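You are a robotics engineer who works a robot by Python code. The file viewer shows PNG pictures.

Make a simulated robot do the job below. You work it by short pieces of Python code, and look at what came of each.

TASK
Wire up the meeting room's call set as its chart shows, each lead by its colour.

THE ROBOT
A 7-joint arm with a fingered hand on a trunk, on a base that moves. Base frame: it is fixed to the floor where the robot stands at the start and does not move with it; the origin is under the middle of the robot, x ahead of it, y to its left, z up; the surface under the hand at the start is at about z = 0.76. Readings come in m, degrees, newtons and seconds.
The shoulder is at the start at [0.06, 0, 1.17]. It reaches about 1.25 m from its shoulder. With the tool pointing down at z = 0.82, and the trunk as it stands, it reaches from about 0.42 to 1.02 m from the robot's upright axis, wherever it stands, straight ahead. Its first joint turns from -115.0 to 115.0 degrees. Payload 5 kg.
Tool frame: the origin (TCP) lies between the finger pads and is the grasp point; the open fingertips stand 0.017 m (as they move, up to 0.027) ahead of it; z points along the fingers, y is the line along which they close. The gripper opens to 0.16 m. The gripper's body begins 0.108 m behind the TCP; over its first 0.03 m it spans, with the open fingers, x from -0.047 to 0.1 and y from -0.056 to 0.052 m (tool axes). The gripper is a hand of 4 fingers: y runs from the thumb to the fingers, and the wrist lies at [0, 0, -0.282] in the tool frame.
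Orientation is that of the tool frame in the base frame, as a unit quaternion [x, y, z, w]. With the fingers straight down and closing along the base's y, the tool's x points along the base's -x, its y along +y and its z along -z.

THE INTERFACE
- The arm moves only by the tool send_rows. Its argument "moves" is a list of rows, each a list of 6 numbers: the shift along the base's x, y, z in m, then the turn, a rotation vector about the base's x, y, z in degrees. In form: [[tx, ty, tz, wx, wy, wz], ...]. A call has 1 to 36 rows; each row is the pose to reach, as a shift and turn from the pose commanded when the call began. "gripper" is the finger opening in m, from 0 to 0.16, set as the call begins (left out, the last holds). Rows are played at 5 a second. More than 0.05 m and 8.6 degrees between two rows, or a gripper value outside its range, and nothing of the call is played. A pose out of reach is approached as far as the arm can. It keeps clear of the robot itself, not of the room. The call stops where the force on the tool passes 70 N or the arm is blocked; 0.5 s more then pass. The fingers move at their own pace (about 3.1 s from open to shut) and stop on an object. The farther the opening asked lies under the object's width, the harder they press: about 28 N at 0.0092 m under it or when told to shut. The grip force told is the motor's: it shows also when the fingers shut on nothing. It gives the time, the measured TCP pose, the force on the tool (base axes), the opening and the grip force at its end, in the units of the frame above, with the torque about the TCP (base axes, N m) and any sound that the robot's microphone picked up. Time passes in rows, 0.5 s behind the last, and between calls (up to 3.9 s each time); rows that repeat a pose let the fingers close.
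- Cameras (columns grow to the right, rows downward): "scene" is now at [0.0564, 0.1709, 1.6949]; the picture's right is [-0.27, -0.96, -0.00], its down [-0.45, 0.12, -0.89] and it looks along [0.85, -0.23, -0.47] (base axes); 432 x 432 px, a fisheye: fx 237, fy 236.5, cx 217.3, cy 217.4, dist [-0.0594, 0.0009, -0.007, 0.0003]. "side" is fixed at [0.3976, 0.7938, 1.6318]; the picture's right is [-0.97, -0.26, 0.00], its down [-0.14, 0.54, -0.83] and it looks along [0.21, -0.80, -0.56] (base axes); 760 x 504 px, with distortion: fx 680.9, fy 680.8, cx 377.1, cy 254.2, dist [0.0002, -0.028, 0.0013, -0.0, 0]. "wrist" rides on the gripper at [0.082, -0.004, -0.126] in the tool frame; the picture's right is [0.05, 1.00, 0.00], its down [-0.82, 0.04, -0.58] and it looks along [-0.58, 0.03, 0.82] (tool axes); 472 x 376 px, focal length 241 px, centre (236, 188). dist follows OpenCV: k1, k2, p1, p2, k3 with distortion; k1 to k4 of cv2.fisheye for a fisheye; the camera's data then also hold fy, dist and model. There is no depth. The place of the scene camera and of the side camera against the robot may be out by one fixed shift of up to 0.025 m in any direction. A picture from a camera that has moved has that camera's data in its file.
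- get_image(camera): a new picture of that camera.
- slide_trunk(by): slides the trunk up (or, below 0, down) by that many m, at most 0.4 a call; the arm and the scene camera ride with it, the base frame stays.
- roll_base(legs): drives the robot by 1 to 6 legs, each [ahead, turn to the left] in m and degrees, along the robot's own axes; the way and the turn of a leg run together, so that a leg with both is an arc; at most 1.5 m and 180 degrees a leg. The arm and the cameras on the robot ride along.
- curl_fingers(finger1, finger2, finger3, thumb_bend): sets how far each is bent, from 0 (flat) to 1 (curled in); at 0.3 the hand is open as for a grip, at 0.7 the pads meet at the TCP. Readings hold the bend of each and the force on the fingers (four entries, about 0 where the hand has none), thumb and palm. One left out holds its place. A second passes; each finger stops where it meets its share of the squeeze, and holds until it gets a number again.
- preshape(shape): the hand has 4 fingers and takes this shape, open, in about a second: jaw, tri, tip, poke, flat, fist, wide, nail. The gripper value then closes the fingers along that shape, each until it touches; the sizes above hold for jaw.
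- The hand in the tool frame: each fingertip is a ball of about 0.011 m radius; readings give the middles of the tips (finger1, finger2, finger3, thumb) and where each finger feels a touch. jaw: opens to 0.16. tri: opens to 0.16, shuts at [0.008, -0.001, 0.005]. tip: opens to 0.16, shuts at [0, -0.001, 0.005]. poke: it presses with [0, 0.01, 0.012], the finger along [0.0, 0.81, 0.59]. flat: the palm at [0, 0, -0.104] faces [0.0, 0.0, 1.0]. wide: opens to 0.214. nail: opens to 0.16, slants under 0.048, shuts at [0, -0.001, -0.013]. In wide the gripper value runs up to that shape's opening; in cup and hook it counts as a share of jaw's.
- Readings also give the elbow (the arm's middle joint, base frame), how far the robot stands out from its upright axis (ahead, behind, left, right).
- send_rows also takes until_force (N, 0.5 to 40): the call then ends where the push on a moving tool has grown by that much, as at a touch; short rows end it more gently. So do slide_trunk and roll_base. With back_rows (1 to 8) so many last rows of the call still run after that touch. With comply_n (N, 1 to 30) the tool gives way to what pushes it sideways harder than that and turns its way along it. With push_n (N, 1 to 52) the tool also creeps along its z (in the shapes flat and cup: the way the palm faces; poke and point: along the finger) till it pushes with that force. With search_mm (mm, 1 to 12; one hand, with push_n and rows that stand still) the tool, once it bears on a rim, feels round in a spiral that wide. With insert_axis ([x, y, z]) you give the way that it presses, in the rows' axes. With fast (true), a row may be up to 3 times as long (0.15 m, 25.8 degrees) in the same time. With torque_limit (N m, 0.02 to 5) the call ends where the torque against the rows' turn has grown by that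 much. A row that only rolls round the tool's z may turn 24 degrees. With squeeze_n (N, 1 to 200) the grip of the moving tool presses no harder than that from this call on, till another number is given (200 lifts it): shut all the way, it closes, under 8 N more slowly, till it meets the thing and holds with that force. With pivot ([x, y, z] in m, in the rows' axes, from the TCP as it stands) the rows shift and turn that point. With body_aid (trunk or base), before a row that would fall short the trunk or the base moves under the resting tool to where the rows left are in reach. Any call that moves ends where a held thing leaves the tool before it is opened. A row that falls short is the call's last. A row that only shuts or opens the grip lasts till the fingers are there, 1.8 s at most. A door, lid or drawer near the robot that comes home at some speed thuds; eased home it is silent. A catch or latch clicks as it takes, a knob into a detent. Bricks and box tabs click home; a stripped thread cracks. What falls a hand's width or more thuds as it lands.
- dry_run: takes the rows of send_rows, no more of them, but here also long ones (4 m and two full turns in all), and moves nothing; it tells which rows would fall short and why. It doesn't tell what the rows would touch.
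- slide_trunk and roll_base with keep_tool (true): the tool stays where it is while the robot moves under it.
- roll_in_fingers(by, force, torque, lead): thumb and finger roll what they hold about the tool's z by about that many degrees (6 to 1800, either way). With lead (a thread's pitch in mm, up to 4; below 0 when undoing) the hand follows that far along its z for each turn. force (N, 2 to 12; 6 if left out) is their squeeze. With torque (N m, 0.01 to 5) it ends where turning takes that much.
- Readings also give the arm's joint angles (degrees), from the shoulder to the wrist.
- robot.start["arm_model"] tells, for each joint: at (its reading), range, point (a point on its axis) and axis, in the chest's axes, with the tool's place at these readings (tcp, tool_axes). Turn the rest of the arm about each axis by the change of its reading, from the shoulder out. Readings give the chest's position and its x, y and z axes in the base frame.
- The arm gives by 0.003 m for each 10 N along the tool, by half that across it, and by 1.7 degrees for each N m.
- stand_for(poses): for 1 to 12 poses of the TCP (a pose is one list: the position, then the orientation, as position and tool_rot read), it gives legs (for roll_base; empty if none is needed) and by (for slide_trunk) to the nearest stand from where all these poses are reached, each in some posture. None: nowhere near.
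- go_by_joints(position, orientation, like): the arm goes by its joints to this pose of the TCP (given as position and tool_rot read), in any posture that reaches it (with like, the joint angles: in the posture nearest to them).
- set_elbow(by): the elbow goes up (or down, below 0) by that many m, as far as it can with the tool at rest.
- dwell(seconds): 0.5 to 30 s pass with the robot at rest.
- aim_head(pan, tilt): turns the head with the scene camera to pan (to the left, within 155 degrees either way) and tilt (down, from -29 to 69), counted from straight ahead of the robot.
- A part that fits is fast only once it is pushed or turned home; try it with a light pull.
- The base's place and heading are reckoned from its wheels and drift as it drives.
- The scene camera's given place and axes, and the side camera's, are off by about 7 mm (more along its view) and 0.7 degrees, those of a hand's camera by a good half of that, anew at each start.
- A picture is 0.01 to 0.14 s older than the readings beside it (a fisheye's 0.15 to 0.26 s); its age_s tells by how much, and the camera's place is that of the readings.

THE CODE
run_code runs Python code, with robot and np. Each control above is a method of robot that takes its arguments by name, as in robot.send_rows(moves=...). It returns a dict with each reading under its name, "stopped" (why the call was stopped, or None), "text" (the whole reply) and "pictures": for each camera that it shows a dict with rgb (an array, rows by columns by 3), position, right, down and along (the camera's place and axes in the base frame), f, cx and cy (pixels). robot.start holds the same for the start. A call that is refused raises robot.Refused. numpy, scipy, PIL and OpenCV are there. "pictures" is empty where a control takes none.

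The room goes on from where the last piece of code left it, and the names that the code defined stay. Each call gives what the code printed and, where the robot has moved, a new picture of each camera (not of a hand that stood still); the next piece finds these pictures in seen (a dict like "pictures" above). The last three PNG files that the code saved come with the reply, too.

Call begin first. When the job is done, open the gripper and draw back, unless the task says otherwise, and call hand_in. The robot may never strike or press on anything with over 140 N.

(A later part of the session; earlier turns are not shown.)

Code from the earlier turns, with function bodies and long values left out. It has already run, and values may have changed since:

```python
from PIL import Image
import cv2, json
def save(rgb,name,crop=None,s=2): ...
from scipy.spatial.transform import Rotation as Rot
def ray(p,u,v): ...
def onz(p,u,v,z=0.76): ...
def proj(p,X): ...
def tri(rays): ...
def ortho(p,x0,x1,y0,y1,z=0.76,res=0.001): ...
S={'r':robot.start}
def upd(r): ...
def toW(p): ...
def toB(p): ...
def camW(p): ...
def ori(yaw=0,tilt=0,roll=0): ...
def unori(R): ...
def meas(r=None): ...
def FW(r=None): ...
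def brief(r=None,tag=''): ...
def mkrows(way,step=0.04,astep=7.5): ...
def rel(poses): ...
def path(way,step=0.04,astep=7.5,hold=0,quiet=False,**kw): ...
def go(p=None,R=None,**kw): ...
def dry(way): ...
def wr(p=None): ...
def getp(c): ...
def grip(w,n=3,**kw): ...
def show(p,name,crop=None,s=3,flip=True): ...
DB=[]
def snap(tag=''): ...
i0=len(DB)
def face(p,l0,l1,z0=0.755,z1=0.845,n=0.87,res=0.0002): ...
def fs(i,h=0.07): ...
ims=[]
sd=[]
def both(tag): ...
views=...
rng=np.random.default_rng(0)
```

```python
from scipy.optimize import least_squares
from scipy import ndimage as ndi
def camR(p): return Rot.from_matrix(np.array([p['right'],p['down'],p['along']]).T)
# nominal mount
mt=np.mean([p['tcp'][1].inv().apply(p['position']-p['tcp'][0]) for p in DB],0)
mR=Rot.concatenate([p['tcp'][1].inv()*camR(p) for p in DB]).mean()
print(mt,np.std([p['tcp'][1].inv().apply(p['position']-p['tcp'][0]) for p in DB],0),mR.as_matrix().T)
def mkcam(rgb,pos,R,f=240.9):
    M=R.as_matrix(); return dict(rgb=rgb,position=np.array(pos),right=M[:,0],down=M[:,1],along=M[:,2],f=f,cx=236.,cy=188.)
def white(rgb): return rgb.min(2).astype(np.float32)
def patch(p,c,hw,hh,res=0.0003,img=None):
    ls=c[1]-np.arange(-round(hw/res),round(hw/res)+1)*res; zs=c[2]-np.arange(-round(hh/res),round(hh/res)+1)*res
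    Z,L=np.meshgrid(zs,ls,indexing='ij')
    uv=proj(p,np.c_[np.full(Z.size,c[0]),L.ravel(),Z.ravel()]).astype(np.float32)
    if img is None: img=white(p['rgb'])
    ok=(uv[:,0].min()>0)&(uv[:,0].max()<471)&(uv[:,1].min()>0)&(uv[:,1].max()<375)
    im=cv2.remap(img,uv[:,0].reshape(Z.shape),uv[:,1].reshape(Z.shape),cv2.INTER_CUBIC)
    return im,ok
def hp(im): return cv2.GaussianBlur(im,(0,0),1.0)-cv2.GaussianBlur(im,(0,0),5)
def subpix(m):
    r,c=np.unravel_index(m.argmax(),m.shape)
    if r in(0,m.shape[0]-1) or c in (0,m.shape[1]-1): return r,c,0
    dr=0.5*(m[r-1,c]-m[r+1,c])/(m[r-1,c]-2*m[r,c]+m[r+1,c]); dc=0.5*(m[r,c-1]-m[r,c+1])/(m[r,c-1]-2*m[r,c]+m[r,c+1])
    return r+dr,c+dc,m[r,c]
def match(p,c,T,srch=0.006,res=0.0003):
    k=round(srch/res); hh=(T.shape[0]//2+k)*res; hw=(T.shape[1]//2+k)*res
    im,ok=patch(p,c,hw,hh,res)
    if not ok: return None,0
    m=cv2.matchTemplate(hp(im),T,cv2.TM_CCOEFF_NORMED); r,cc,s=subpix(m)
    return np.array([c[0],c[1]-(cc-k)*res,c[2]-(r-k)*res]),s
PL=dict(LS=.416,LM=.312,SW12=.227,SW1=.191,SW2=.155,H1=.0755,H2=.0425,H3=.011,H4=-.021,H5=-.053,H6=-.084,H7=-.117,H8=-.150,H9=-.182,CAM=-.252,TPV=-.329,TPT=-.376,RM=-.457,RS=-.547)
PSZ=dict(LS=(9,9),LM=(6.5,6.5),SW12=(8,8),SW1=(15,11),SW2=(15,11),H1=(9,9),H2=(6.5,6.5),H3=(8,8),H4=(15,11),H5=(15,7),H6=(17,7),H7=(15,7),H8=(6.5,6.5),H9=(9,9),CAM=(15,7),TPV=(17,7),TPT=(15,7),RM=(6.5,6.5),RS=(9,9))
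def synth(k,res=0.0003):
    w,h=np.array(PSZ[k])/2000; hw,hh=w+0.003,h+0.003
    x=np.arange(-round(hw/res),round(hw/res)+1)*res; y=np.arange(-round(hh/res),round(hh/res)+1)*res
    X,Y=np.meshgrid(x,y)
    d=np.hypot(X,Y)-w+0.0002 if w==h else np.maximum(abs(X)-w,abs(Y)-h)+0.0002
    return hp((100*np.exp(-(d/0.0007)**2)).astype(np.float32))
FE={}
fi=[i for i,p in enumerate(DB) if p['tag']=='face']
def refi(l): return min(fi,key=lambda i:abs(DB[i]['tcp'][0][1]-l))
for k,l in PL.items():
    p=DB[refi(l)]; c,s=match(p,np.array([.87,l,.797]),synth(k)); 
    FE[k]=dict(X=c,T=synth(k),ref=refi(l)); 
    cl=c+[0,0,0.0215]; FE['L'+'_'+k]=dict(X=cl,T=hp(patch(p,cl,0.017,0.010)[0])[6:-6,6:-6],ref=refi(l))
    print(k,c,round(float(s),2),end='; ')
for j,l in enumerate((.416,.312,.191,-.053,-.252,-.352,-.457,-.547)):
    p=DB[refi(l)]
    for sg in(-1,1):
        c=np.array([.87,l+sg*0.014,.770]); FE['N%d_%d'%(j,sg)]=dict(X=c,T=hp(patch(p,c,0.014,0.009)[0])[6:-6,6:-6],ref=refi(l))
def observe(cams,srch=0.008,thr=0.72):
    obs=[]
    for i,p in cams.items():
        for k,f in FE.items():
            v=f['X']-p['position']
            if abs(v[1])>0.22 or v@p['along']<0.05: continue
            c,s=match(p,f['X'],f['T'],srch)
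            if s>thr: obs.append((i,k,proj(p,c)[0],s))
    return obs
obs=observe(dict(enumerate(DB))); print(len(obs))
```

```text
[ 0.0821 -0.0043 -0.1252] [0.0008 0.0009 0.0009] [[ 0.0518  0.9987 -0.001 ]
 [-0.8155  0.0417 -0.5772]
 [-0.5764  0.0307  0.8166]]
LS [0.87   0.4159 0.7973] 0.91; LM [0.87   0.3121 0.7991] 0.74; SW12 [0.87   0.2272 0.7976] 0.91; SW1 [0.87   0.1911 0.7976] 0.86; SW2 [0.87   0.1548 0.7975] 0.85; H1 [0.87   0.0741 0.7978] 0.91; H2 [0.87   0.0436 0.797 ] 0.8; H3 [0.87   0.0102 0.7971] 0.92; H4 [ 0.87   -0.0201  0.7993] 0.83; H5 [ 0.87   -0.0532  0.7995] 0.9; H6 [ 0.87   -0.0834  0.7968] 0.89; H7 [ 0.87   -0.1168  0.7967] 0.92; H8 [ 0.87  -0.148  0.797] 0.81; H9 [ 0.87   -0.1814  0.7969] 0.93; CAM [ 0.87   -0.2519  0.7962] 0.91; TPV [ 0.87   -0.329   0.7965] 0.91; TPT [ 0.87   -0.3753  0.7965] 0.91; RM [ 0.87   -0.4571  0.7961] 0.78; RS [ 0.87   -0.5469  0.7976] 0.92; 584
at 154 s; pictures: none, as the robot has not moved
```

```python
keys=list(FE); kidx={k:i for i,k in enumerate(keys)}
def BA(obs,views):
    vi={v:i for i,v in enumerate(views)}
    oi=np.array([vi[o[0]] for o in obs]); ok=np.array([kidx[o[1]] for o in obs]); ouv=np.array([o[2] for o in obs])
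    Pm=np.array([DB[v]['tcp'][0] for v in views]); Rm=Rot.concatenate([DB[v]['tcp'][1] for v in views])
    nV=len(views); nK=len(keys)
    def unpack(x):
        dm=x[:3]; dr=x[3:6]; pl=x[6:9]; V=x[9:9+6*nV].reshape(nV,6); LZ=x[9+6*nV:].reshape(nK,2)
        X=np.c_[pl[0]+pl[1]*LZ[:,0]+pl[2]*(LZ[:,1]-.797),LZ]
        Rt=Rot.from_rotvec(V[:,3:])*Rm; Pt=Pm+V[:,:3]
        Rc=Rt*mR*Rot.from_rotvec(dr); Pc=Pt+Rt.apply(mt+dm)
        return dm,dr,pl,V,X,Rc,Pc,Pt,Rt
    def res(x):
        dm,dr,pl,V,X,Rc,Pc,Pt,Rt=unpack(x)
        Xc=Rc[oi].inv().apply(X[ok]-Pc[oi]); uv=240.9*Xc[:,:2]/Xc[:,2:]+[236,188]
        return np.r_[((uv-ouv)/0.25).ravel(),(V[:,:3]/0.0008).ravel(),(V[:,3:]/0.0015).ravel(),dm/0.005,dr/0.01,pl[2]/0.002,((x[9+6*nV:]-x0[9+6*nV:])/0.02)]
    x0=np.r_[np.zeros(6),.87,0,0,np.zeros(6*nV),np.array([FE[k]['X'][1:] for k in keys]).ravel()]
    s=least_squares(res,x0,loss='soft_l1',f_scale=2,x_scale=0.001,max_nfev=30)
    e=s.fun[:2*len(obs)].reshape(-1,2)*0.25
    return unpack(s.x),e
views=sorted(set(o[0] for o in obs))
out,e=BA(obs,views); en=np.linalg.norm(e,axis=1); print(np.percentile(en,[50,90,99]))
obs2=[o for o,x in zip(obs,en) if x<1.0]
out,e=BA(obs2,views); en=np.linalg.norm(e,axis=1); print(len(obs2),np.percentile(en,[50,90,99]))
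dm,dr,pl,V,X,Rc,Pc,Pt,Rt=out
print('mount',dm*1000,np.degrees(dr),'plane',pl)
for k in PL: print(k,X[kidx[k]])
for j,v in enumerate(views): print(v,DB[v]['tag'],sum(o[0]==v for o in obs2),(V[j,:3]*1000).round(1),np.degrees(V[j,3:]).round(2),'vs cmd',((Pt[j]-DB[v]['cmd'][0])*1000).round(1))
```

```text
[0.0595 0.137  0.2328]
584 [0.0595 0.137  0.2328]
mount [-1.7228  2.4276  2.2835] [-0.1919 -0.0586  0.0752] plane [0.8651 0.0042 0.0002]
LS [0.8669 0.419  0.8008]
LM [0.8664 0.3139 0.8007]
SW12 [0.866  0.229  0.8006]
SW1 [0.8659 0.1942 0.8006]
SW2 [0.8658 0.1592 0.8006]
H1 [0.8654 0.0772 0.8005]
H2 [0.8653 0.0451 0.8004]
H3 [0.8651 0.0131 0.8005]
H4 [ 0.865  -0.0189  0.8004]
H5 [ 0.8649 -0.0509  0.8005]
H6 [ 0.8647 -0.0829  0.8004]
H7 [ 0.8646 -0.1149  0.8004]
H8 [ 0.8645 -0.1469  0.8003]
H9 [ 0.8643 -0.1789  0.8004]
CAM [ 0.864  -0.2508  0.8003]
TPV [ 0.8637 -0.3288  0.8003]
TPT [ 0.8635 -0.3727  0.8003]
RM [ 0.8632 -0.4556  0.8003]
RS [ 0.8628 -0.5455  0.8002]
0 top 6 [-0.3 -0.5  0.3] [-0.   -0.   -0.04] vs cmd [ 0.2 -0.5 -1.2]
1 top 11 [ 0.   0.1 -0.4] [-0.01  0.02  0.01] vs cmd [-0.2 -0.5 -0.1]
2 top 15 [ 0.6  0.8 -0.9] [ 0.01  0.01 -0.01] vs cmd [ 0.1 -0.5 -0.8]
3 top 11 [ 0.5 -1.5  1.1] [ 0.02 -0.05 -0.08] vs cmd [-2.8 -1.5 -0.1]
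4 top 12 [ 0.  -0.1  0.7] [ 0.08 -0.03 -0.05] vs cmd [-2.1 -2.1  0.9]
5 top 10 [ 0.4 -0.3  0.2] [ 0.04 -0.01 -0.05] vs cmd [-2.1 -1.7 -0.7]
6 top 13 [ 0.3  0.1 -0.3] [ 0.03  0.01 -0.03] vs cmd [-1.8  0.3 -2.3]
7 top 6 [0.2 0.2 0. ] [ 0.01 -0.01 -0.01] vs cmd [-2.2 -1.2 -1.3]
8 face 8 [-0.1 -0.5  0.1] [-0.01  0.    0.  ] vs cmd [-1.9 -0.  -1. ]
9 face 12 [ 0.4  0.6 -0.1] [-0.01  0.    0.01] vs cmd [-3.  -0.3 -0.3]
10 face 14 [-1.2 -0.6  0.1] [-0.03  0.01 -0.02] vs cmd [-2.9 -1.3 -0.5]
11 face 11 [-0.4  0.7  0.5] [ 0.   -0.    0.02] vs cmd [-2.7 -3.  -1.5]
12 face 13 [ 0.6 -0.5  0.5] [ 0.02 -0.01  0.02] vs cmd [-1.7 -2.5 -1.6]
13 face 14 [ 0.9 -0.6 -1.1] [ 0.01  0.01 -0.02] vs cmd [-1.  -0.5 -1.5]
14 face 15 [0.4 0.1 0.6] [ 0.01 -0.01  0.01] vs cmd [ 0.6 -0.6 -2.8]
15 face 13 [0.6 0.5 0.5] [ 0.02 -0.    0.04] vs cmd [-2.1 -1.6 -2.9]
16 face 14 [0.1 0.8 0.1] [0.01 0.   0.04] vs cmd [-1.7  1.1 -3. ]
17 face 10 [-0.3 -0.3  1.1] [-0.03 -0.01  0.  ] vs cmd [-1.8  0.2 -3.9]
18 face 10 [-0.4 -0.4  0.5] [ 0.01  0.   -0.05] vs cmd [-0.3 -0.  -3. ]
19 face 7 [-0.2  0.4 -0.3] [-0.02  0.01  0.01] vs cmd [-3.2  1.7 -1.6]
20 cal 12 [ 0.3 -0.1 -0.4] [ 0.01  0.   -0.01] vs cmd [-0.9  1.4 -0.6]
21 cal 10 [ 0.2  0.5 -0.2] [0.03 0.   0.03] vs cmd [-1.   1.6 -0.7]
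22 cal 18 [ 0.2 -0.3 -0.2] [-0.04 -0.    0.04] vs cmd [-0.2  0.8 -1.2]
23 cal 15 [-0.5 -0.3 -0.2] [-0.04 -0.02  0.05] vs cmd [-0.1  0.5 -1.1]
24 cal 13 [-1.1  0.5  0.2] [-0.04  0.    0.07] vs cmd [-1.3  0.8 -0.8]
25 cal 18 [-0.2  0.5 -0. ] [-0.03  0.    0.02] vs cmd [-0.6 -0.7 -1. ]
26 cal 18 [-0.7 -0.1  1.2] [ 0.04 -0.02  0.  ] vs cmd [-0.2 -0.8 -1.8]
27 cal 18 [-0.6 -0.4 -0.3] [-0.05  0.   -0.06] vs cmd [-0.7 -1.5 -0.9]
28 cal 18 [ 0.4  1.  -0.1] [-0.06 -0.01  0.03] vs cmd [-0.7 -1.3 -0.7]
29 cal 10 [-0.1  0.5  1.3] [ 0.01 -0.03  0.03] vs cmd [-1.4 -0.9 -1.3]
30 cal 14 [-0.  -0.4  0. ] [ 0.   -0.01 -0.01] vs cmd [-1.4 -1.3 -2.6]
31 cal 16 [-0.2 -0.1  0.8] [ 0.04 -0.02 -0.02] vs cmd [-1.6 -0.6 -1.6]
32 cal 16 [ 0.5 -0.  -0.2] [ 0.02  0.   -0.  ] vs cmd [-0.8 -0.3 -2.4]
33 rep 17 [ 0.   1.1 -0.6] [-0.    0.01 -0.01] vs cmd [-1.2 -0.4 -1.8]
34 rep 16 [ 0.  -0.9 -1. ] [-0.01  0.01 -0.01] vs cmd [-1.7 -0.4 -1. ]
35 rep 16 [ 0.2  0.1 -0.3] [0.01 0.01 0.01] vs cmd [-1.3 -1.  -0.9]
36 rep 16 [ 0.2  0.5 -0.7] [0.   0.01 0.01] vs cmd [-1.5 -0.2 -0.5]
37 rep 16 [ 0.3  0.  -0.5] [ 0.01  0.01 -0.01] vs cmd [-1.3 -0.  -1.3]
38 rep 17 [-0.1 -0.7 -1.4] [-0.02  0.02 -0.02] vs cmd [-1.9  0.2 -1.1]
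39 rep 16 [-0.7 -0.3 -0.5] [-0.02  0.01 -0.  ] vs cmd [-1.5 -0.2 -0.9]
40 rep 16 [0.3 0.4 0.6] [-0.   -0.    0.01] vs cmd [-1.9  0.  -0.8]
41 rep 17 [ 0.1 -0.3  0.4] [-0.02  0.01 -0.02] vs cmd [-2.1 -0.1 -1.1]
42 rep 16 [-1.  -0.5 -1.1] [ 0.01  0.02 -0.01] vs cmd [-1.7 -0.7 -1. ]
at 154 s; pictures: none, as the robot has not moved
```

```python
MT=mt+dm; MR=mR*Rot.from_rotvec(dr)
for k in keys: FE[k]['X']=X[kidx[k]].copy()
PORT={k:FE[k]['X'].copy() for k in PL}
def setcam(p,P,R):
    q=mkcam(p['rgb'],P+R.apply(MT),R*MR); p.update(q); p['pose']=(np.array(P),R); return p
for j,v in enumerate(views): setcam(DB[v],Pt[j],Rt[j])
def snap(tag='',dw=0.5):
    r=upd(robot.dwell(seconds=dw))
    p=wr(); P,R=meas(r); p['raw']=dict(position=p['position'],R=camR(p))
    # second estimate of the tool pose from the picture's own camera data
    R2=camR(p)*mR.inv(); P2=p['position']-R2.apply(mt)
    p['tcp']=((P+P2)/2,R2); p['cmd']=S['cmd']; p['tag']=tag; p['w']=r['gripper_width']; p['tips']=r['fingertips']
    setcam(p,*p['tcp']); DB.append(p); return p
def orth(p,c,h=0.045,z=0.765,res=0.00025):
    xs=c[0]-np.arange(-round(h/res),round(h/res))*res; ys=c[1]-np.arange(-round(h/res),round(h/res))*res
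    Xg,Yg=np.meshgrid(xs,ys,indexing='ij')
    uv=proj(p,np.c_[Xg.ravel(),Yg.ravel(),np.full(Xg.size,z)]).astype(np.float32)
    im=np.ascontiguousarray(cv2.remap(p['rgb'],uv[:,0].reshape(Xg.shape),uv[:,1].reshape(Xg.shape),cv2.INTER_CUBIC))
    for x in np.arange(np.ceil((c[0]-h)*100)/100,c[0]+h,0.01):
        r=int(round((c[0]+h-x)/res)); cv2.line(im,(0,r),(8,r),(255,0,0),1); cv2.putText(im,'%.2f'%x,(10,r+4),0,0.35,(255,0,0),1)
    for y in np.arange(np.ceil((c[1]-h)*100)/100,c[1]+h,0.01):
        cc=int(round((c[1]+h-y)/res)); cv2.line(im,(cc,0),(cc,8),(255,0,0),1); cv2.putText(im,'%.2f'%y,(cc-14,20),0,0.35,(255,0,0),1)
    return im
CEN=dict(purple=(0.787,-0.25),yellow=(0.725,-0.40),pink=(0.615,-0.525),black=(0.49,-0.48),red=(0.645,-0.135),blue=(0.52,-0.02),green=(0.787,0.11),orange=(0.797,0.28),white=(0.63,0.41))
PV={}
go((0.78,-0.1,0.86),ori(0,10),quiet=True)
for c,xy in CEN.items():
    n=min(xy[0]+0.025,0.805)
    go((n,xy[1],0.83),ori(0,5),quiet=True); go((n,xy[1],0.80),quiet=True); a=snap(c); brief(tag=c)
    PV[c]=[a]
    if xy[0]>0.6:
        go((xy[0]-0.01,xy[1],0.815),ori(0,40),quiet=True); PV[c].append(snap(c))
    else:
        go((xy[0]-0.02,xy[1]+0.02,0.80),ori(0,5),quiet=True); PV[c].append(snap(c))
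    go(S['cmd'][0]+[0,0,0.03],quiet=True)
cs=list(CEN)
def grid(ims,nc):
    ims=list(ims)
    while len(ims)%nc: ims.append(np.zeros_like(ims[0]))
    return np.vstack([np.hstack(ims[i:i+nc]) for i in range(0,len(ims),nc)])
Image.fromarray(grid([orth(PV[c][0],CEN[c],0.055) for c in cs],3)).save('a.png')
def crop(p,X,hw=55,hh=40,s=4):
    u,v=proj(p,X)[0]; M=np.array([[-1/s,0,u+hw],[0,-1/s,v+hh]],float)
    return cv2.warpAffine(p['rgb'],M,(int(2*hw*s),int(2*hh*s)),flags=cv2.INTER_CUBIC|cv2.WARP_INVERSE_MAP)
Image.fromarray(grid([crop(PV[c][1],[*CEN[c],0.765],65,45) for c in cs],3)).save('b.png')
```

```text
purple t 157.0 stop None p [ 0.8044 -0.2508  0.7978] ytr [ 0.1  5.1 -0. ] F [-0.1 -0.6  0. ] M [ 0.01  0.   -0.02] w 0.1595 gf 0.1
yellow t 162.3 stop None p [ 0.7481 -0.4021  0.7976] ytr [-0.1  5.1 -0. ] F [ 0.3  0.6 -0.3] M [ 0.02 -0.02  0.02] w 0.1595 gf 0.0
pink t 167.7 stop None p [ 0.6371 -0.5243  0.7984] ytr [-0.1  5.2  0.1] F [ 0.3  0.  -0.7] M [-0.02  0.    0.03] w 0.1595 gf 0.1
black t 173.5 stop None p [ 0.5133 -0.4814  0.7982] ytr [0.2 4.9 0. ] F [ 0.1 -0.5 -0.2] M [ 0.06 -0.03 -0.02] w 0.1595 gf 0.0
red t 179.0 stop None p [ 0.6692 -0.1368  0.799 ] ytr [ 0.2  4.9 -0.1] F [-0.1  0.6 -0.4] M [-0.02  0.   -0.04] w 0.1595 gf 0.1
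blue t 184.3 stop None p [ 0.5421 -0.0193  0.7991] ytr [-0.   5.1 -0. ] F [-1.1  0.2  0.3] M [-0.01 -0.01 -0.02] w 0.1595 gf 0.1
green t 189.7 stop None p [0.8032 0.11   0.7977] ytr [-0.   5.1 -0.2] F [-0.3 -0.  -0.5] M [ 0.01 -0.01 -0.01] w 0.1595 gf 0.1
orange t 195.3 stop None p [0.8046 0.2794 0.797 ] ytr [-0.   4.9  0. ] F [0.5 0.3 0. ] M [0.   0.02 0.01] w 0.1595 gf 0.0
white t 200.4 stop None p [0.6547 0.4096 0.7984] ytr [0.1 4.9 0. ] F [0.  1.1 0.4] M [0.03 0.03 0.02] w 0.1595 gf 0.0
at 203 s; pictures: scene, wrist, side, a.png, b.png
```

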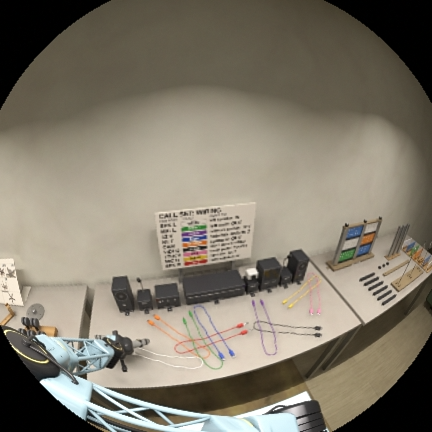

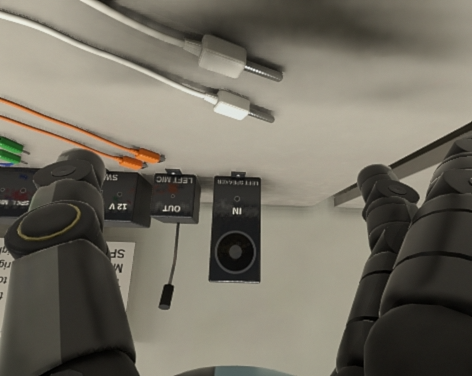

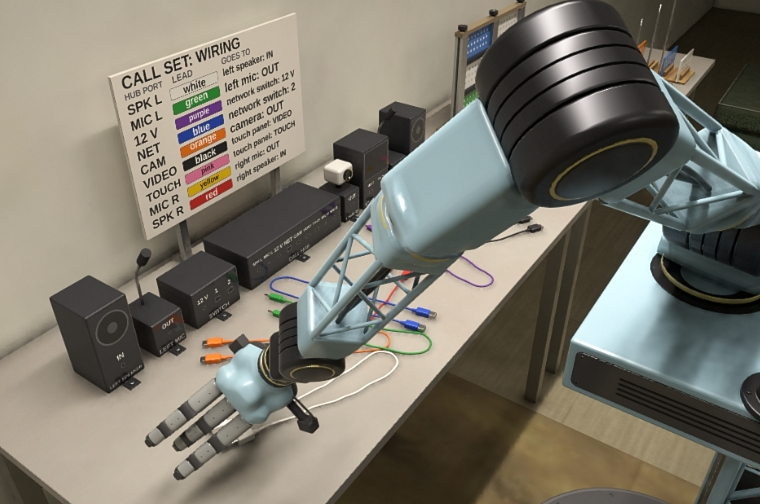

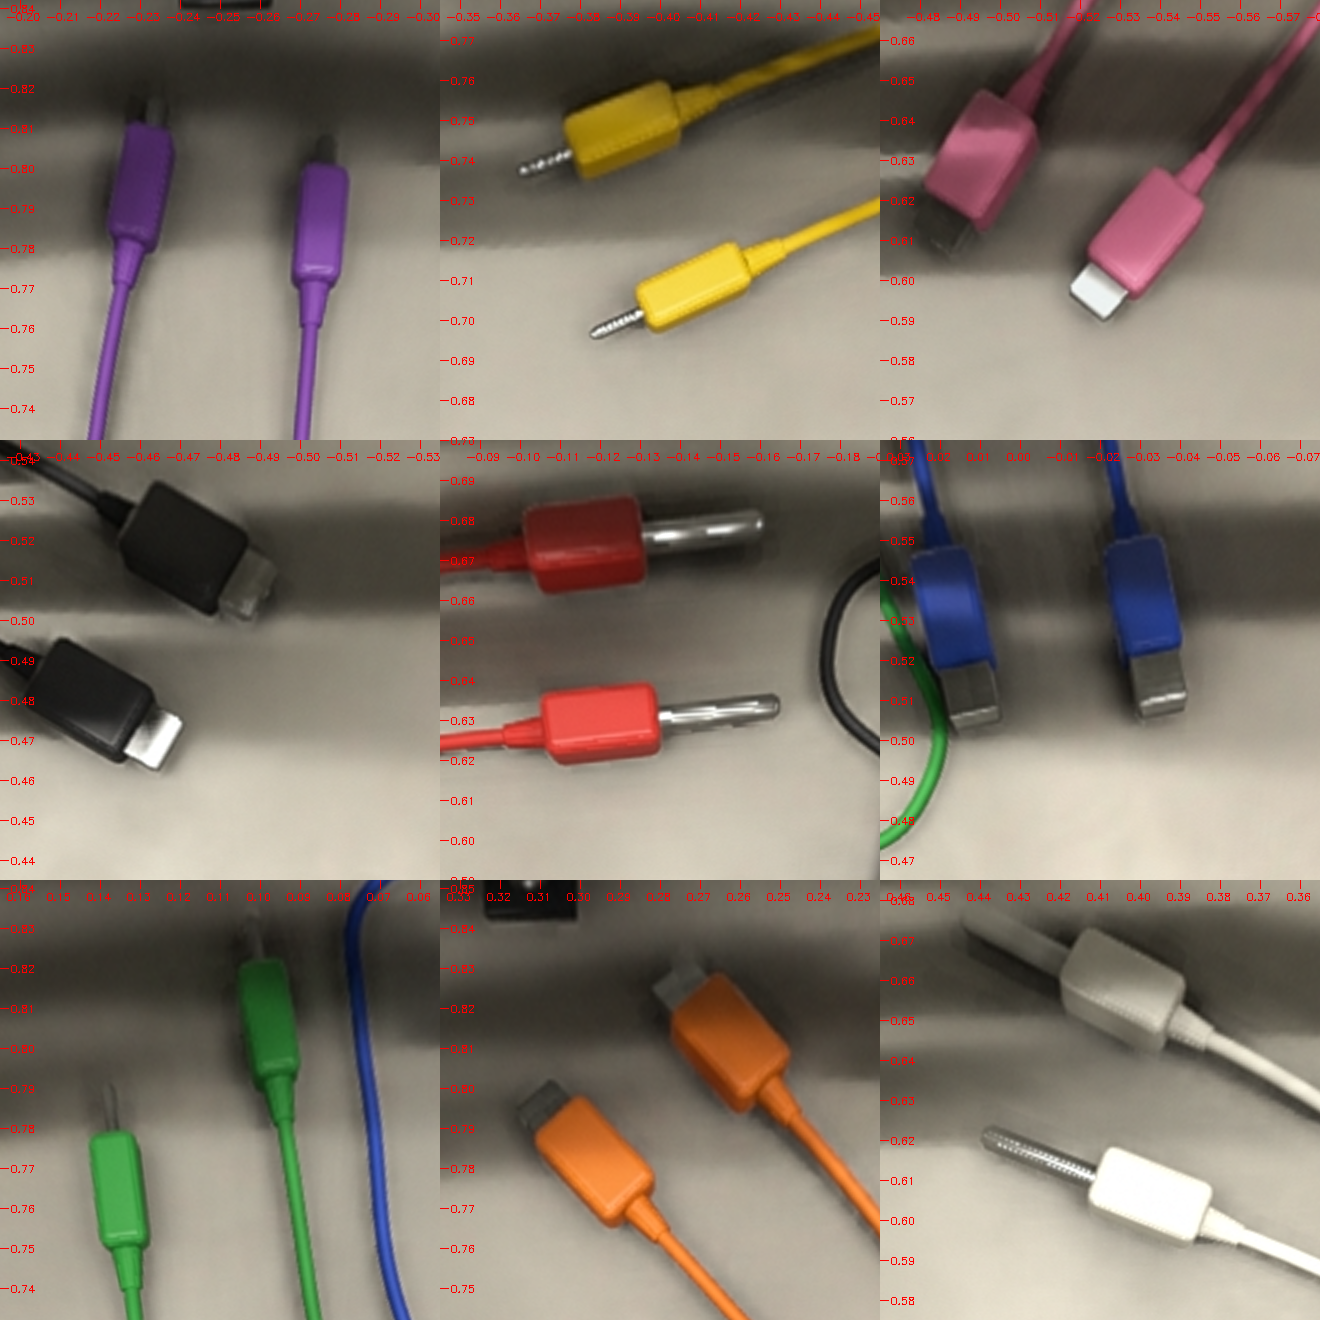

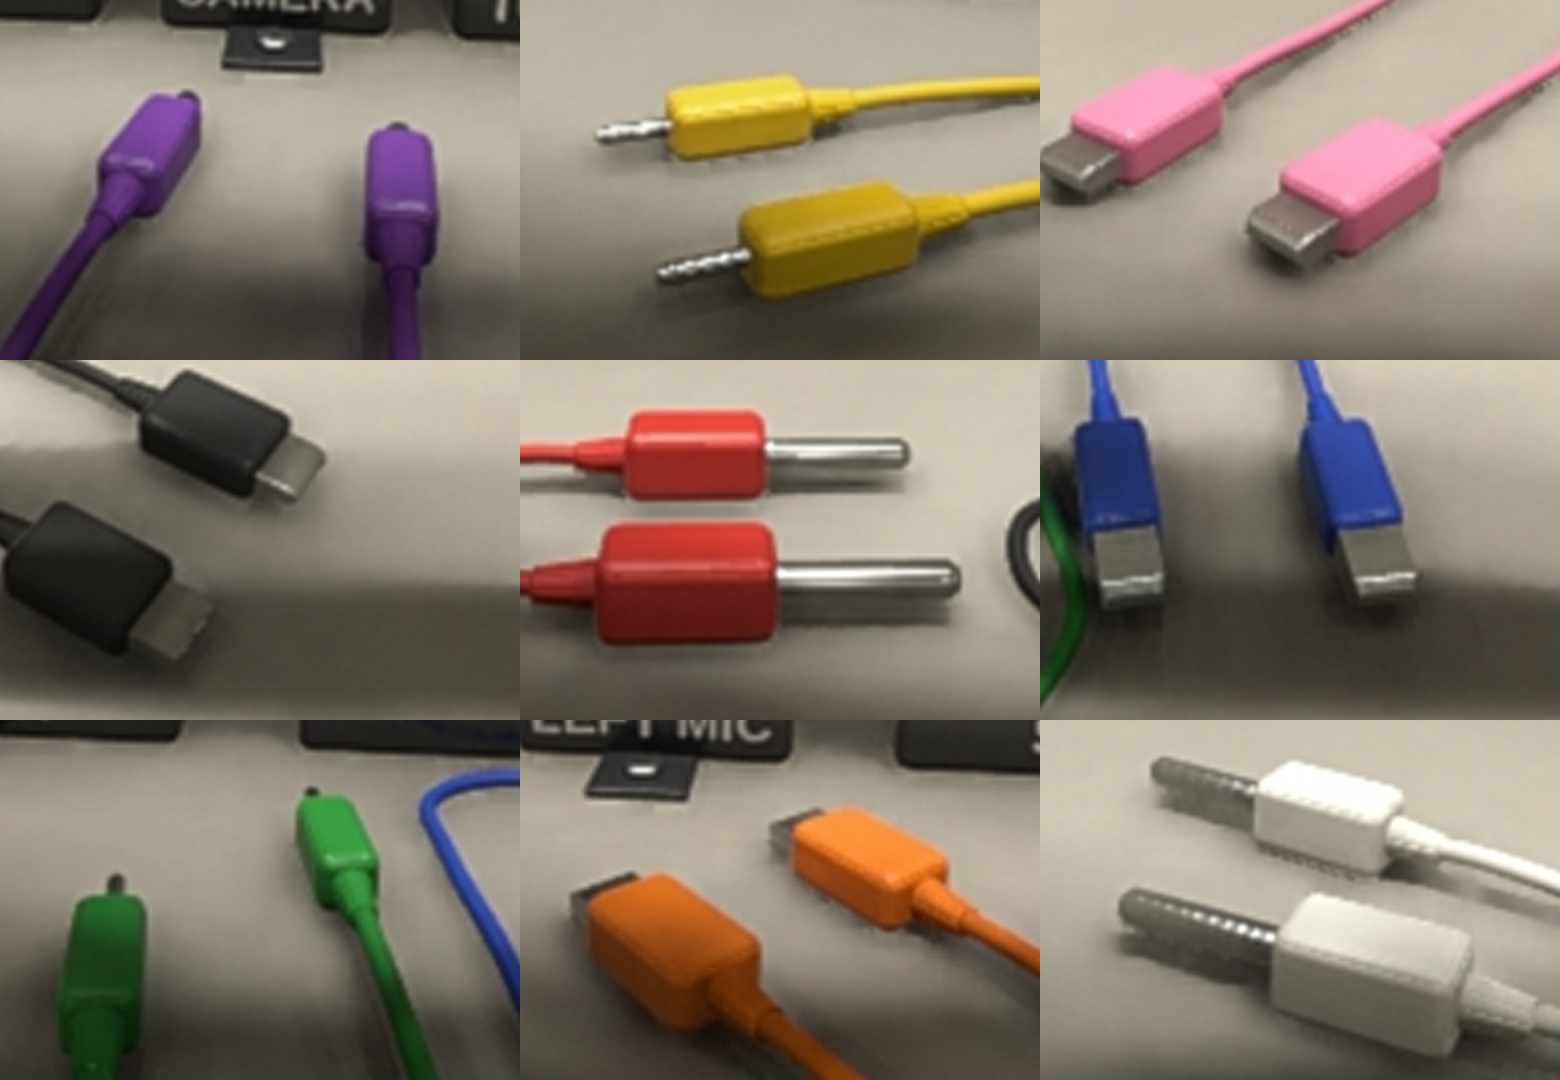

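```python
from scipy.spatial import ConvexHull
# L,W,H, blade length, blade w, blade h, round?
DIM=dict(white=[.028,.015,.015,.030,.0063,.0063,1],red=[.028,.015,.015,.030,.0063,.0063,1],green=[.028,.011,.011,.014,.0035,.0035,1],yellow=[.028,.011,.011,.014,.0035,.0035,1],
 purple=[.028,.011,.011,.0095,.0055,.0055,1],blue=[.028,.014,.012,.014,.0117,.008,0],orange=[.028,.016,.010,.012,.012,.0045,0],pink=[.028,.016,.010,.012,.012,.0045,0],black=[.028,.020,.011,.010,.014,.0045,0])
RAD={c:0.002 for c in DIM}
COL=dict(white=(235,235,230),red=(220,45,40),green=(50,160,65),yellow=(235,195,35),purple=(125,55,175),blue=(35,70,190),orange=(235,120,35),pink=(235,110,155),black=(30,30,30))
TAB=np.array([190,182,168.])
def chan(p,c):
    im=p['rgb'].astype(np.float32)
    if c=='black': return -im.mean(2)
    if c=='white': return im[...,2]*1.6-0.6*im[...,0]
    t=TAB/np.linalg.norm(TAB); w=np.array(COL[c],float); w=w-(w@t)*t; w/=np.linalg.norm(w)
    return (im@w.astype(np.float32))
SG=np.array([[a,b,c] for a in(-1,1) for b in(-1,1) for c in(-1,1)],float)
ANG=np.linspace(0,2*np.pi,24,endpoint=False)
def contour(p,P,R,d,r,n=90):
    C=P+R.apply(SG*(np.array(d[:3])/2-r)-[d[0]/2,0,0])
    uv=proj(p,C); v=C-p['position']; v/=np.linalg.norm(v,axis=1)[:,None]
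    a=np.cross(v,p['right']); a/=np.linalg.norm(a,axis=1)[:,None]; b=np.cross(v,a)
    pts=(C[:,None]+r*(np.cos(ANG)[None,:,None]*a[:,None]+np.sin(ANG)[None,:,None]*b[:,None])).reshape(-1,3)
    uv=proj(p,pts); h=ConvexHull(uv).vertices; h=np.r_[h,h[0]]
    s=np.r_[0,np.cumsum(np.linalg.norm(np.diff(uv[h],axis=0),axis=1))]; t=np.linspace(0,s[-1],n,endpoint=False)
    X3=np.array([np.interp(t,s,pts[h,k]) for k in range(3)]).T; q=proj(p,X3)
    tg=np.roll(q,-1,0)-np.roll(q,1,0); tg/=np.linalg.norm(tg,axis=1)[:,None]; nr=np.c_[tg[:,1],-tg[:,0]]
    if ((q-q.mean(0))*nr).sum()<0: nr=-nr
    return q,nr,R.inv().apply(X3-P)
def segd(q,a,b):
    t=np.clip((q-a)@(b-a)/((b-a)@(b-a)+1e-12),0,1); return np.linalg.norm(q-a-t[:,None]*(b-a),axis=1)
def edges(p,c,P,R,d,r,rng_=3.0,mask=None):
    q,nr,Xl=contour(p,P,R,d,r); img=chan(p,c)
    ab=proj(p,P+R.apply([[-d[0],0,0],[-d[0]-0.03,0,0]])); sc=240.9/((P-p['position'])@p['along'])
    ok=segd(q+nr*1.0,ab[0],ab[1])>0.0047*sc
    if c in('black','white'):
        ab=proj(p,P+R.apply([[0,0,0],[d[3],0,0]])); ok&=segd(q+nr,ab[0],ab[1])>d[4]/2*sc*1.05
    ts=np.arange(-rng_-0.5,rng_+0.51,0.25); pts=q[:,None]+ts[None,:,None]*nr[:,None]
    pr=ndi.map_coordinates(img,[pts[...,1],pts[...,0]],order=3,mode='nearest'); g=pr[:,:-4]-pr[:,4:]; tt=ts[2:-2]
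    g2=g*np.exp(-0.5*(tt/(rng_*1.0))**2); j=np.clip(g2.argmax(1),1,len(tt)-2); ii=np.arange(len(j))
    den=g[ii,j-1]-2*g[ii,j]+g[ii,j+1]; off=np.clip(0.5*(g[ii,j-1]-g[ii,j+1])/np.where(den<-1e-6,den,-1e9),-1,1)
    e=q+(tt[j]+0.25*off)[:,None]*nr; ok&=g[ii,j]>6; ok&=(q[:,0]>2)&(q[:,0]<469)&(q[:,1]>2)&(q[:,1]<373)
    if mask is not None: ok&=mask(p,q,nr,Xl)
    return e[ok],nr[ok],Xl[ok]
def bladepts(d):
    if d[6]: return [np.array([[x,d[4]/2*np.cos(a),d[4]/2*np.sin(a)] for a in ANG]) for x in(0,d[3])]
    return [np.array([[x,a*d[4]/2,b*d[5]/2] for a,b in((1,1),(1,-1),(-1,-1),(-1,1))]) for x in(0,d[3])]
def overlay(p,c,P,R,hw=40,hh=40,s=5,cen=None,port=None,gam=0.8,draw=True):
    d=DIM[c]; cen=P-R.apply([0.006,0,0]) if cen is None else cen
    im=crop(p,cen,hw,hh,s); u,v=proj(p,cen)[0]; im=(255*(im/255.)**gam).astype(np.uint8)
    T=lambda q:np.round((np.array([u+hw,v+hh])-q)*s*16).astype(np.int32)
    if draw:
        q,_,_=contour(p,P,R,d,RAD[c])
        for x in T(q[::2]): cv2.circle(im,tuple(int(y) for y in x),14,(0,255,255),-1,cv2.LINE_AA,4)
        b=bladepts(d); q=proj(p,P+R.apply(b[1])); cv2.polylines(im,[T(q)],True,(0,255,0),1,cv2.LINE_AA,4)
    if port is not None:
        w,h=np.array(PSZ[port])/2000; q=proj(p,PORT[port]+np.array([[0,-w*1.7,0],[0,-w*1.2,0],[0,w*1.7,0],[0,w*1.2,0],[0,0,h*1.2],[0,0,h*1.7]]))
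        for k in range(3): cv2.polylines(im,[T(q[2*k:2*k+2])],False,(255,60,60),1,cv2.LINE_AA,4)
    return im
def flatpose(c,x,y,yaw,zt=0.76): return np.array([x,y,zt+DIM[c][2]/2]),Rot.from_euler('z',yaw,degrees=True)
def fitflat(p,c,x,y,yaw,rngs=(4,3,2,1.5),mask=None):
    v=np.array([x,y,yaw],float)
    for rg in rngs:
        P,R=flatpose(c,*v); e,nr,Xl=edges(p,c,P,R,DIM[c],RAD[c],rg,mask)
        def f(z):
            P,R=flatpose(c,*z); return ((proj(p,P+R.apply(Xl))-e)*nr).sum(1)
        s=least_squares(f,v,loss='cauchy',f_scale=0.4*rg/1.5,x_scale=[.001,.001,3]); v=s.x
    return v,float(np.median(abs(s.fun))),len(e)
INIT=dict(purple=[(0.8095,-0.232,-8),(0.799,-0.276,-3)],yellow=[(0.742,-0.378,111),(0.702,-0.396,116)],pink=[(0.618,-0.492,151),(0.601,-0.533,147)],black=[(0.511,-0.483,-123),(0.474,-0.459,-120)],red=[(0.676,-0.135,-84),(0.630,-0.139,-85)],blue=[(0.518,0.012,-173),(0.521,-0.034,-171)],green=[(0.777,0.132,5),(0.820,0.094,7)],orange=[(0.789,0.305,39),(0.821,0.270,37)],white=[(0.664,0.419,63),(0.611,0.416,68)])
PLUG={}; ims=[]
for c in cs:
    PLUG[c]=[]
    for g in INIT[c]:
        v,e,n=fitflat(PV[c][0],c,*g); v2,e2,n2=fitflat(PV[c][1],c,*v); PLUG[c].append(v); print(c,v,round(e,2),n,v2,round(e2,2),n2)
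        ims+=[overlay(PV[c][0],c,*flatpose(c,*v),hw=36,hh=30,s=3.5),overlay(PV[c][1],c,*flatpose(c,*v2),hw=36,hh=30,s=3.5)]
Image.fromarray(grid(ims,6)).save('a.png')
```

```text
purple [  0.8078  -0.233  -11.7468] 0.2 80 [ 0.808  -0.2321 -9.4083] 0.29 78
purple [ 0.7981 -0.276  -5.0335] 0.12 80 [ 0.7982 -0.2757 -6.0305] 0.19 75
yellow [  0.7418  -0.3782 111.7454] 0.29 79 [  0.7421  -0.3783 111.8582] 0.16 79
yellow [  0.702   -0.3958 114.9429] 0.22 80 [  0.7019  -0.396  114.9726] 0.12 78
pink [  0.6181  -0.4883 148.2997] 0.68 80 [  0.621   -0.4875 147.8955] 0.29 61
pink [  0.6018  -0.5279 139.9234] 0.37 80 [  0.6033  -0.527  140.3579] 0.4 60
black [   0.5101   -0.4838 -120.0182] 0.41 66 [   0.5102   -0.4832 -120.637 ] 0.45 65
black [   0.4722   -0.4605 -120.0207] 0.65 67 [   0.4724   -0.4602 -120.1799] 0.47 65
red [  0.6741  -0.1304 -82.9276] 0.47 81 [  0.6746  -0.1304 -82.3951] 0.37 81
red [  0.6298  -0.1345 -83.8083] 0.59 81 [  0.6301  -0.1344 -83.4137] 0.45 81
blue [   0.5207    0.0142 -167.5334] 0.28 70 [   0.5242    0.015  -166.4681] 0.26 66
blue [   0.5234   -0.0329 -167.6117] 0.16 70 [   0.5271   -0.0339 -170.0726] 0.32 67
green [0.777  0.1367 6.8581] 0.26 81 [0.7775 0.1348 6.5238] 0.22 74
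green [0.8185 0.0999 9.0069] 0.23 80 [0.8203 0.0975 6.7413] 0.31 78
orange [ 0.7915  0.3054 42.2875] 0.2 80 [ 0.7915  0.3065 42.0069] 0.6 80
orange [ 0.8212  0.2719 41.3603] 0.37 81 [ 0.822   0.2728 39.4032] 0.48 80
white [ 0.6621  0.4166 59.5028] 0.35 67 [ 0.6664  0.4165 53.9061] 0.54 68
white [ 0.6108  0.4158 68.877 ] 0.06 24 [ 0.6105  0.4123 76.3715] 0.58 63
at 203 s; pictures: a.png
```

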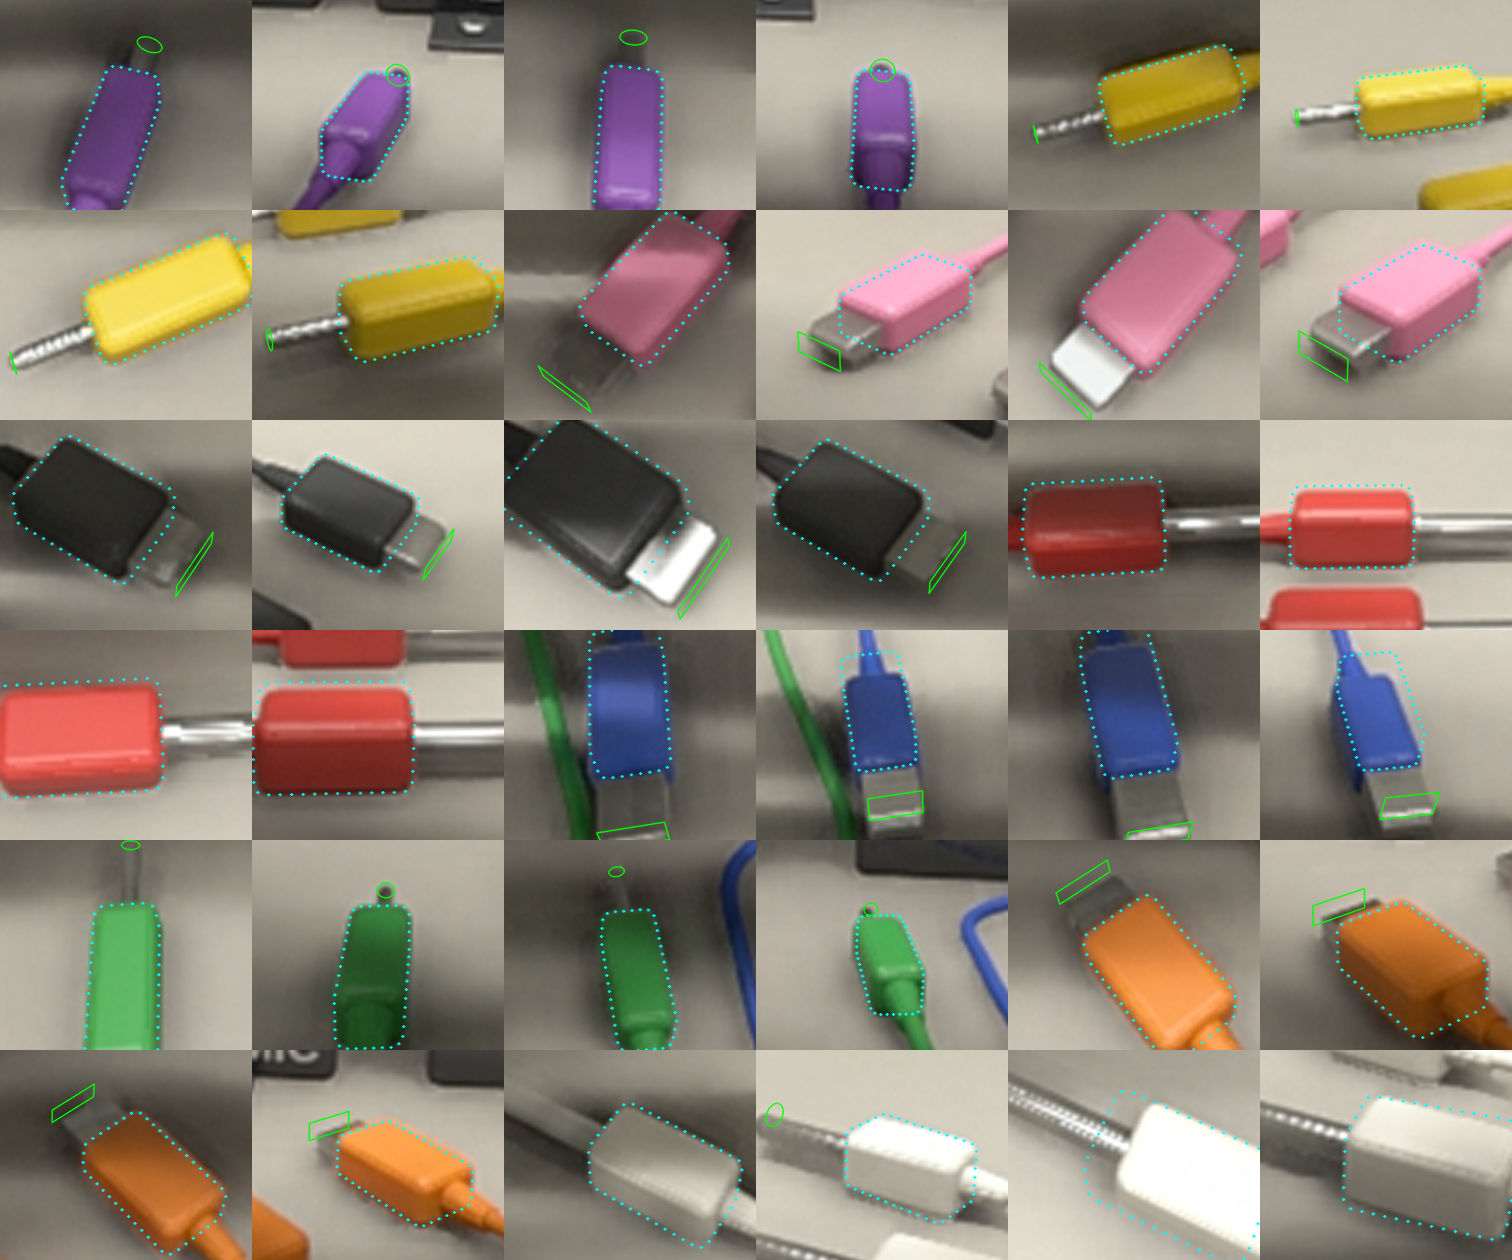

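```python
def nomask(c):
    def m(p,q,nr,Xl):
        d=DIM[c]; return ~((Xl[:,0]>-0.002)&(abs(Xl[:,1])<d[4]/2+0.0008)&(m.front))
    m.front=False
    return m
def bmask(c,P,R):
    d=DIM[c]
    def m(p,q,nr,Xl):
        if R.inv().apply(p['position']-P)[0]<0: return np.ones(len(q),bool)
        b=np.vstack(bladepts(d)); uv=proj(p,P+R.apply(b)); hull=cv2.convexHull(uv.astype(np.float32))
        return np.array([cv2.pointPolygonTest(hull,(float(a),float(b_)),True)<-1.0 for a,b_ in q])
    return m
def fitdims(cols):
    items=[[c,p,PLUG[c][j].copy()] for c in cols for j in(0,1) for p in PV[c]]
    d=np.array(DIM[cols[0]][:3]+[RAD[cols[0]]])
    for rg in (3,3,2,2,1.5,1.5):
        data=[]
        for c,p,v in items:
            DIM[c][:3]=list(d[:3]); RAD[c]=d[3]; P,R=flatpose(c,*v)
            e,nr,Xl=edges(p,c,P,R,DIM[c],d[3],rg,bmask(c,P,R)); Xc=Xl+[d[0]/2,0,0]; h=d[:3]/2-d[3]
            core=np.clip(Xc,-h,h); data.append((e,nr,core/h,(Xc-core)/d[3]))
        def f(z):
            dd=z[:4]; out=[]
            for i,(c,p,v) in enumerate(items):
                e,nr,a,b=data[i]; x,y,yaw=z[4+3*i:7+3*i]
                Xl=a*(dd[:3]/2-dd[3])+b*dd[3]-[dd[0]/2,0,0]
                out.append(((proj(p,np.array([x,y,0.76+dd[2]/2])+Rot.from_euler('z',yaw,degrees=True).apply(Xl))-e)*nr).sum(1))
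            return np.concatenate(out)
        s=least_squares(f,np.r_[d,np.concatenate([it[2] for it in items])],loss='cauchy',f_scale=0.3*rg/1.5,x_scale=np.r_[[.001]*4,[.001,.001,3]*len(items)])
        d=s.x[:4]
        for i,it in enumerate(items): it[2]=s.x[4+3*i:7+3*i]
    for c in cols: DIM[c][:3]=list(d[:3]); RAD[c]=d[3]
    print(cols,(d*1000).round(2),np.median(abs(s.fun)).round(2))
    for it in items: print('   ',it[0],it[2])
    return items
IT={}
for cols in (['red'],['yellow','green'],['purple'],['orange','pink'],['blue'],['black']):
    IT[cols[0]]=fitdims(cols)
```

```text
['red'] [27.59 14.81 14.67  3.14] 0.06
    red [  0.6736  -0.1305 -82.9244]
    red [  0.6735  -0.1306 -83.5108]
    red [  0.6295  -0.1345 -83.8099]
    red [  0.6293  -0.1345 -83.6007]
['yellow', 'green'] [26.95 10.97 11.51  2.41] 0.16
    yellow [  0.7416  -0.3782 111.6452]
    yellow [  0.7417  -0.3783 111.5677]
    yellow [  0.702   -0.3958 114.8443]
    yellow [  0.7016  -0.396  114.644 ]
    green [0.7769 0.1366 6.7224]
    green [0.7769 0.1347 6.2053]
    green [0.8183 0.1001 9.4967]
    green [0.8194 0.0977 7.6109]
['purple'] [27.   10.94 11.47  2.7 ] 0.13
    purple [  0.8077  -0.2331 -12.2892]
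    purple [  0.8075  -0.2325 -11.168 ]
    purple [ 0.7982 -0.276  -4.8655]
    purple [ 0.7977 -0.2755 -5.4568]
['orange', 'pink'] [27.5  16.48 11.9   2.79] 0.15
    orange [ 0.7907  0.3052 42.7846]
    orange [ 0.79    0.3062 42.6177]
    orange [ 0.8202  0.272  41.6686]
    orange [ 0.8199  0.2729 40.8533]
    pink [  0.6171  -0.4886 148.1696]
    pink [  0.6206  -0.4876 147.4246]
    pink [  0.6001  -0.5272 140.1777]
    pink [  0.603  -0.527 139.873]
['blue'] [  755836.86   430127.31 -4888639.29     8640.09] 0.47
    blue [2236.0778 1120.2616 -167.27  ]
    blue [3784.9379  540.3234 -166.3755]
    blue [2316.716  -366.5213 -166.7787]
    blue [ 3902.8244 -1020.2045  -168.489 ]
['black'] [27.54 19.58 11.65  2.88] 0.05
    black [   0.51     -0.483  -120.2524]
    black [   0.5101   -0.4826 -120.3487]
    black [   0.4723   -0.46   -120.1302]
    black [   0.4723   -0.4595 -120.1418]
at 203 s; pictures: none, as the robot has not moved
```

```python
DIM['white'][:3]=DIM['red'][:3]; RAD['white']=RAD['red']
DIM['blue'][:3]=[.0275,.0148,.0130]; RAD['blue']=.0028
for c in('orange','pink'): DIM[c][3]=.0105
def curl(wait=0,**kw):
    r=upd(robot.curl_fingers(**kw))
    if wait: r=upd(robot.dwell(seconds=wait))
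    return r
go((0.62,0.40,0.86),ori(69,28))
curl(6,finger1=0.0,finger3=1.0,finger2=0.64,thumb_bend=0.64)
print(S['r']['text'])
p=snap('hand')
def toolview(p,x=0.0,res=0.0002):
    P,R=p['pose']; ys=np.arange(0.11,-0.11,-res); zs=np.arange(-0.08,0.04,res)
    Z,Y=np.meshgrid(zs,ys,indexing='ij'); uv=proj(p,P+R.apply(np.c_[np.full(Z.size,x),Y.ravel(),Z.ravel()])).astype(np.float32)
    im=np.ascontiguousarray(cv2.remap(p['rgb'],uv[:,0].reshape(Z.shape),uv[:,1].reshape(Z.shape),cv2.INTER_CUBIC)); im=(255*(im/255.)**0.6).astype(np.uint8)
    for y in np.arange(-0.1,0.101,0.01):
        c=int(round((0.11-y)/res)); cv2.line(im,(c,0),(c,8),(255,0,0),1); cv2.putText(im,'%d'%round(y*1000),(c-10,22),0,0.4,(255,0,0),1)
    for z in np.arange(-0.07,0.04,0.01):
        r=int(round((z+0.08)/res)); cv2.line(im,(0,r),(8,r),(255,0,0),1); cv2.putText(im,'%d'%round(z*1000),(10,r+4),0,0.4,(255,0,0),1)
    for t in (p['tips'][1],p['tips'][3]):
        cv2.circle(im,(int((0.11-t[1])/res),int((t[2]+0.08)/res)),3,(0,255,0),-1)
    return im
Image.fromarray(np.vstack([toolview(p,0),toolview(p,0.012)])).save('a.png')
def toolball(p,im,s,X,r=0.011,col=(0,255,0)):
    P,R=p['pose']; C=P+R.apply(X); v=C-p['position']; v/=np.linalg.norm(v); a=np.cross(v,p['right']); a/=np.linalg.norm(a); b=np.cross(v,a)
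    q=proj(p,C+r*(np.cos(ANG)[:,None]*a+np.sin(ANG)[:,None]*b)); q=(np.array([471.5,375.5])-q)*s-0.5
    for x in q: cv2.circle(im,(int(x[0]*16),int(x[1]*16)),20,col,-1,cv2.LINE_AA,4)
im=np.ascontiguousarray(cv2.resize(p['rgb'],None,fx=5,fy=5,interpolation=cv2.INTER_CUBIC)[::-1,::-1]); im=(255*(im/255.)**0.6).astype(np.uint8)
for t in (p['tips'][1],p['tips'][3]): toolball(p,im,5,t)
Image.fromarray(im[600:1350,550:1850]).save('b.png')
```

```text
t 205.8 stop None p [0.6184 0.3984 0.859 ] ytr [68.8 28.2 -0.1] F [ 0.4 -0.4 -0.2] M [-0.   -0.02 -0.01] w 0.1595 gf 0.0
time: 213.1
position: [0.8107, 0.1326, 0.8586]
tool_rot: [-0.405, 0.882, 0.101, 0.221]
contact_force: [0.7, -0.4, 0.0]
mean force: [-0.09, 0.06, -0.02]
moment: [0.0, 0.01, 0.0]
gripper_width: 0.1392
grasp_force: 0.0
shape: fingers
bend: [0.0, 0.64, 1.0, 0.64]
finger forces: [0.0, 0.0, 0.1, 0.0, 0.0, 0.0]
fingertips: [[0.0295, 0.1246, -0.0148], [-0.0005, 0.0227, 0.0053], [-0.0298, -0.0246, -0.0525], [0.0003, -0.0248, 0.0034]]
joint angles: [-25.8, 41.3, 3.2, 116.2, -92.5, -16.0, -35.5]
elbow: [0.5106, -0.0132, 1.5177]
trunk travel left (down, up): [-0.525, 0.465]
robot x, y, heading: [0.0938, -0.0342, -19.7]
stands out: [0.688, 0.31, 0.437, 0.35]
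chest position: [0.0971, -0.0349, 1.1706]
chest axes: [[0.9413, -0.3377, -0.0001], [0.3377, 0.9413, -0.0002], [0.0002, 0.0002, 1.0]]
head pan, tilt: [-15.4, 27.7]
at 214 s; pictures: scene, wrist, side, a.png, b.png
```

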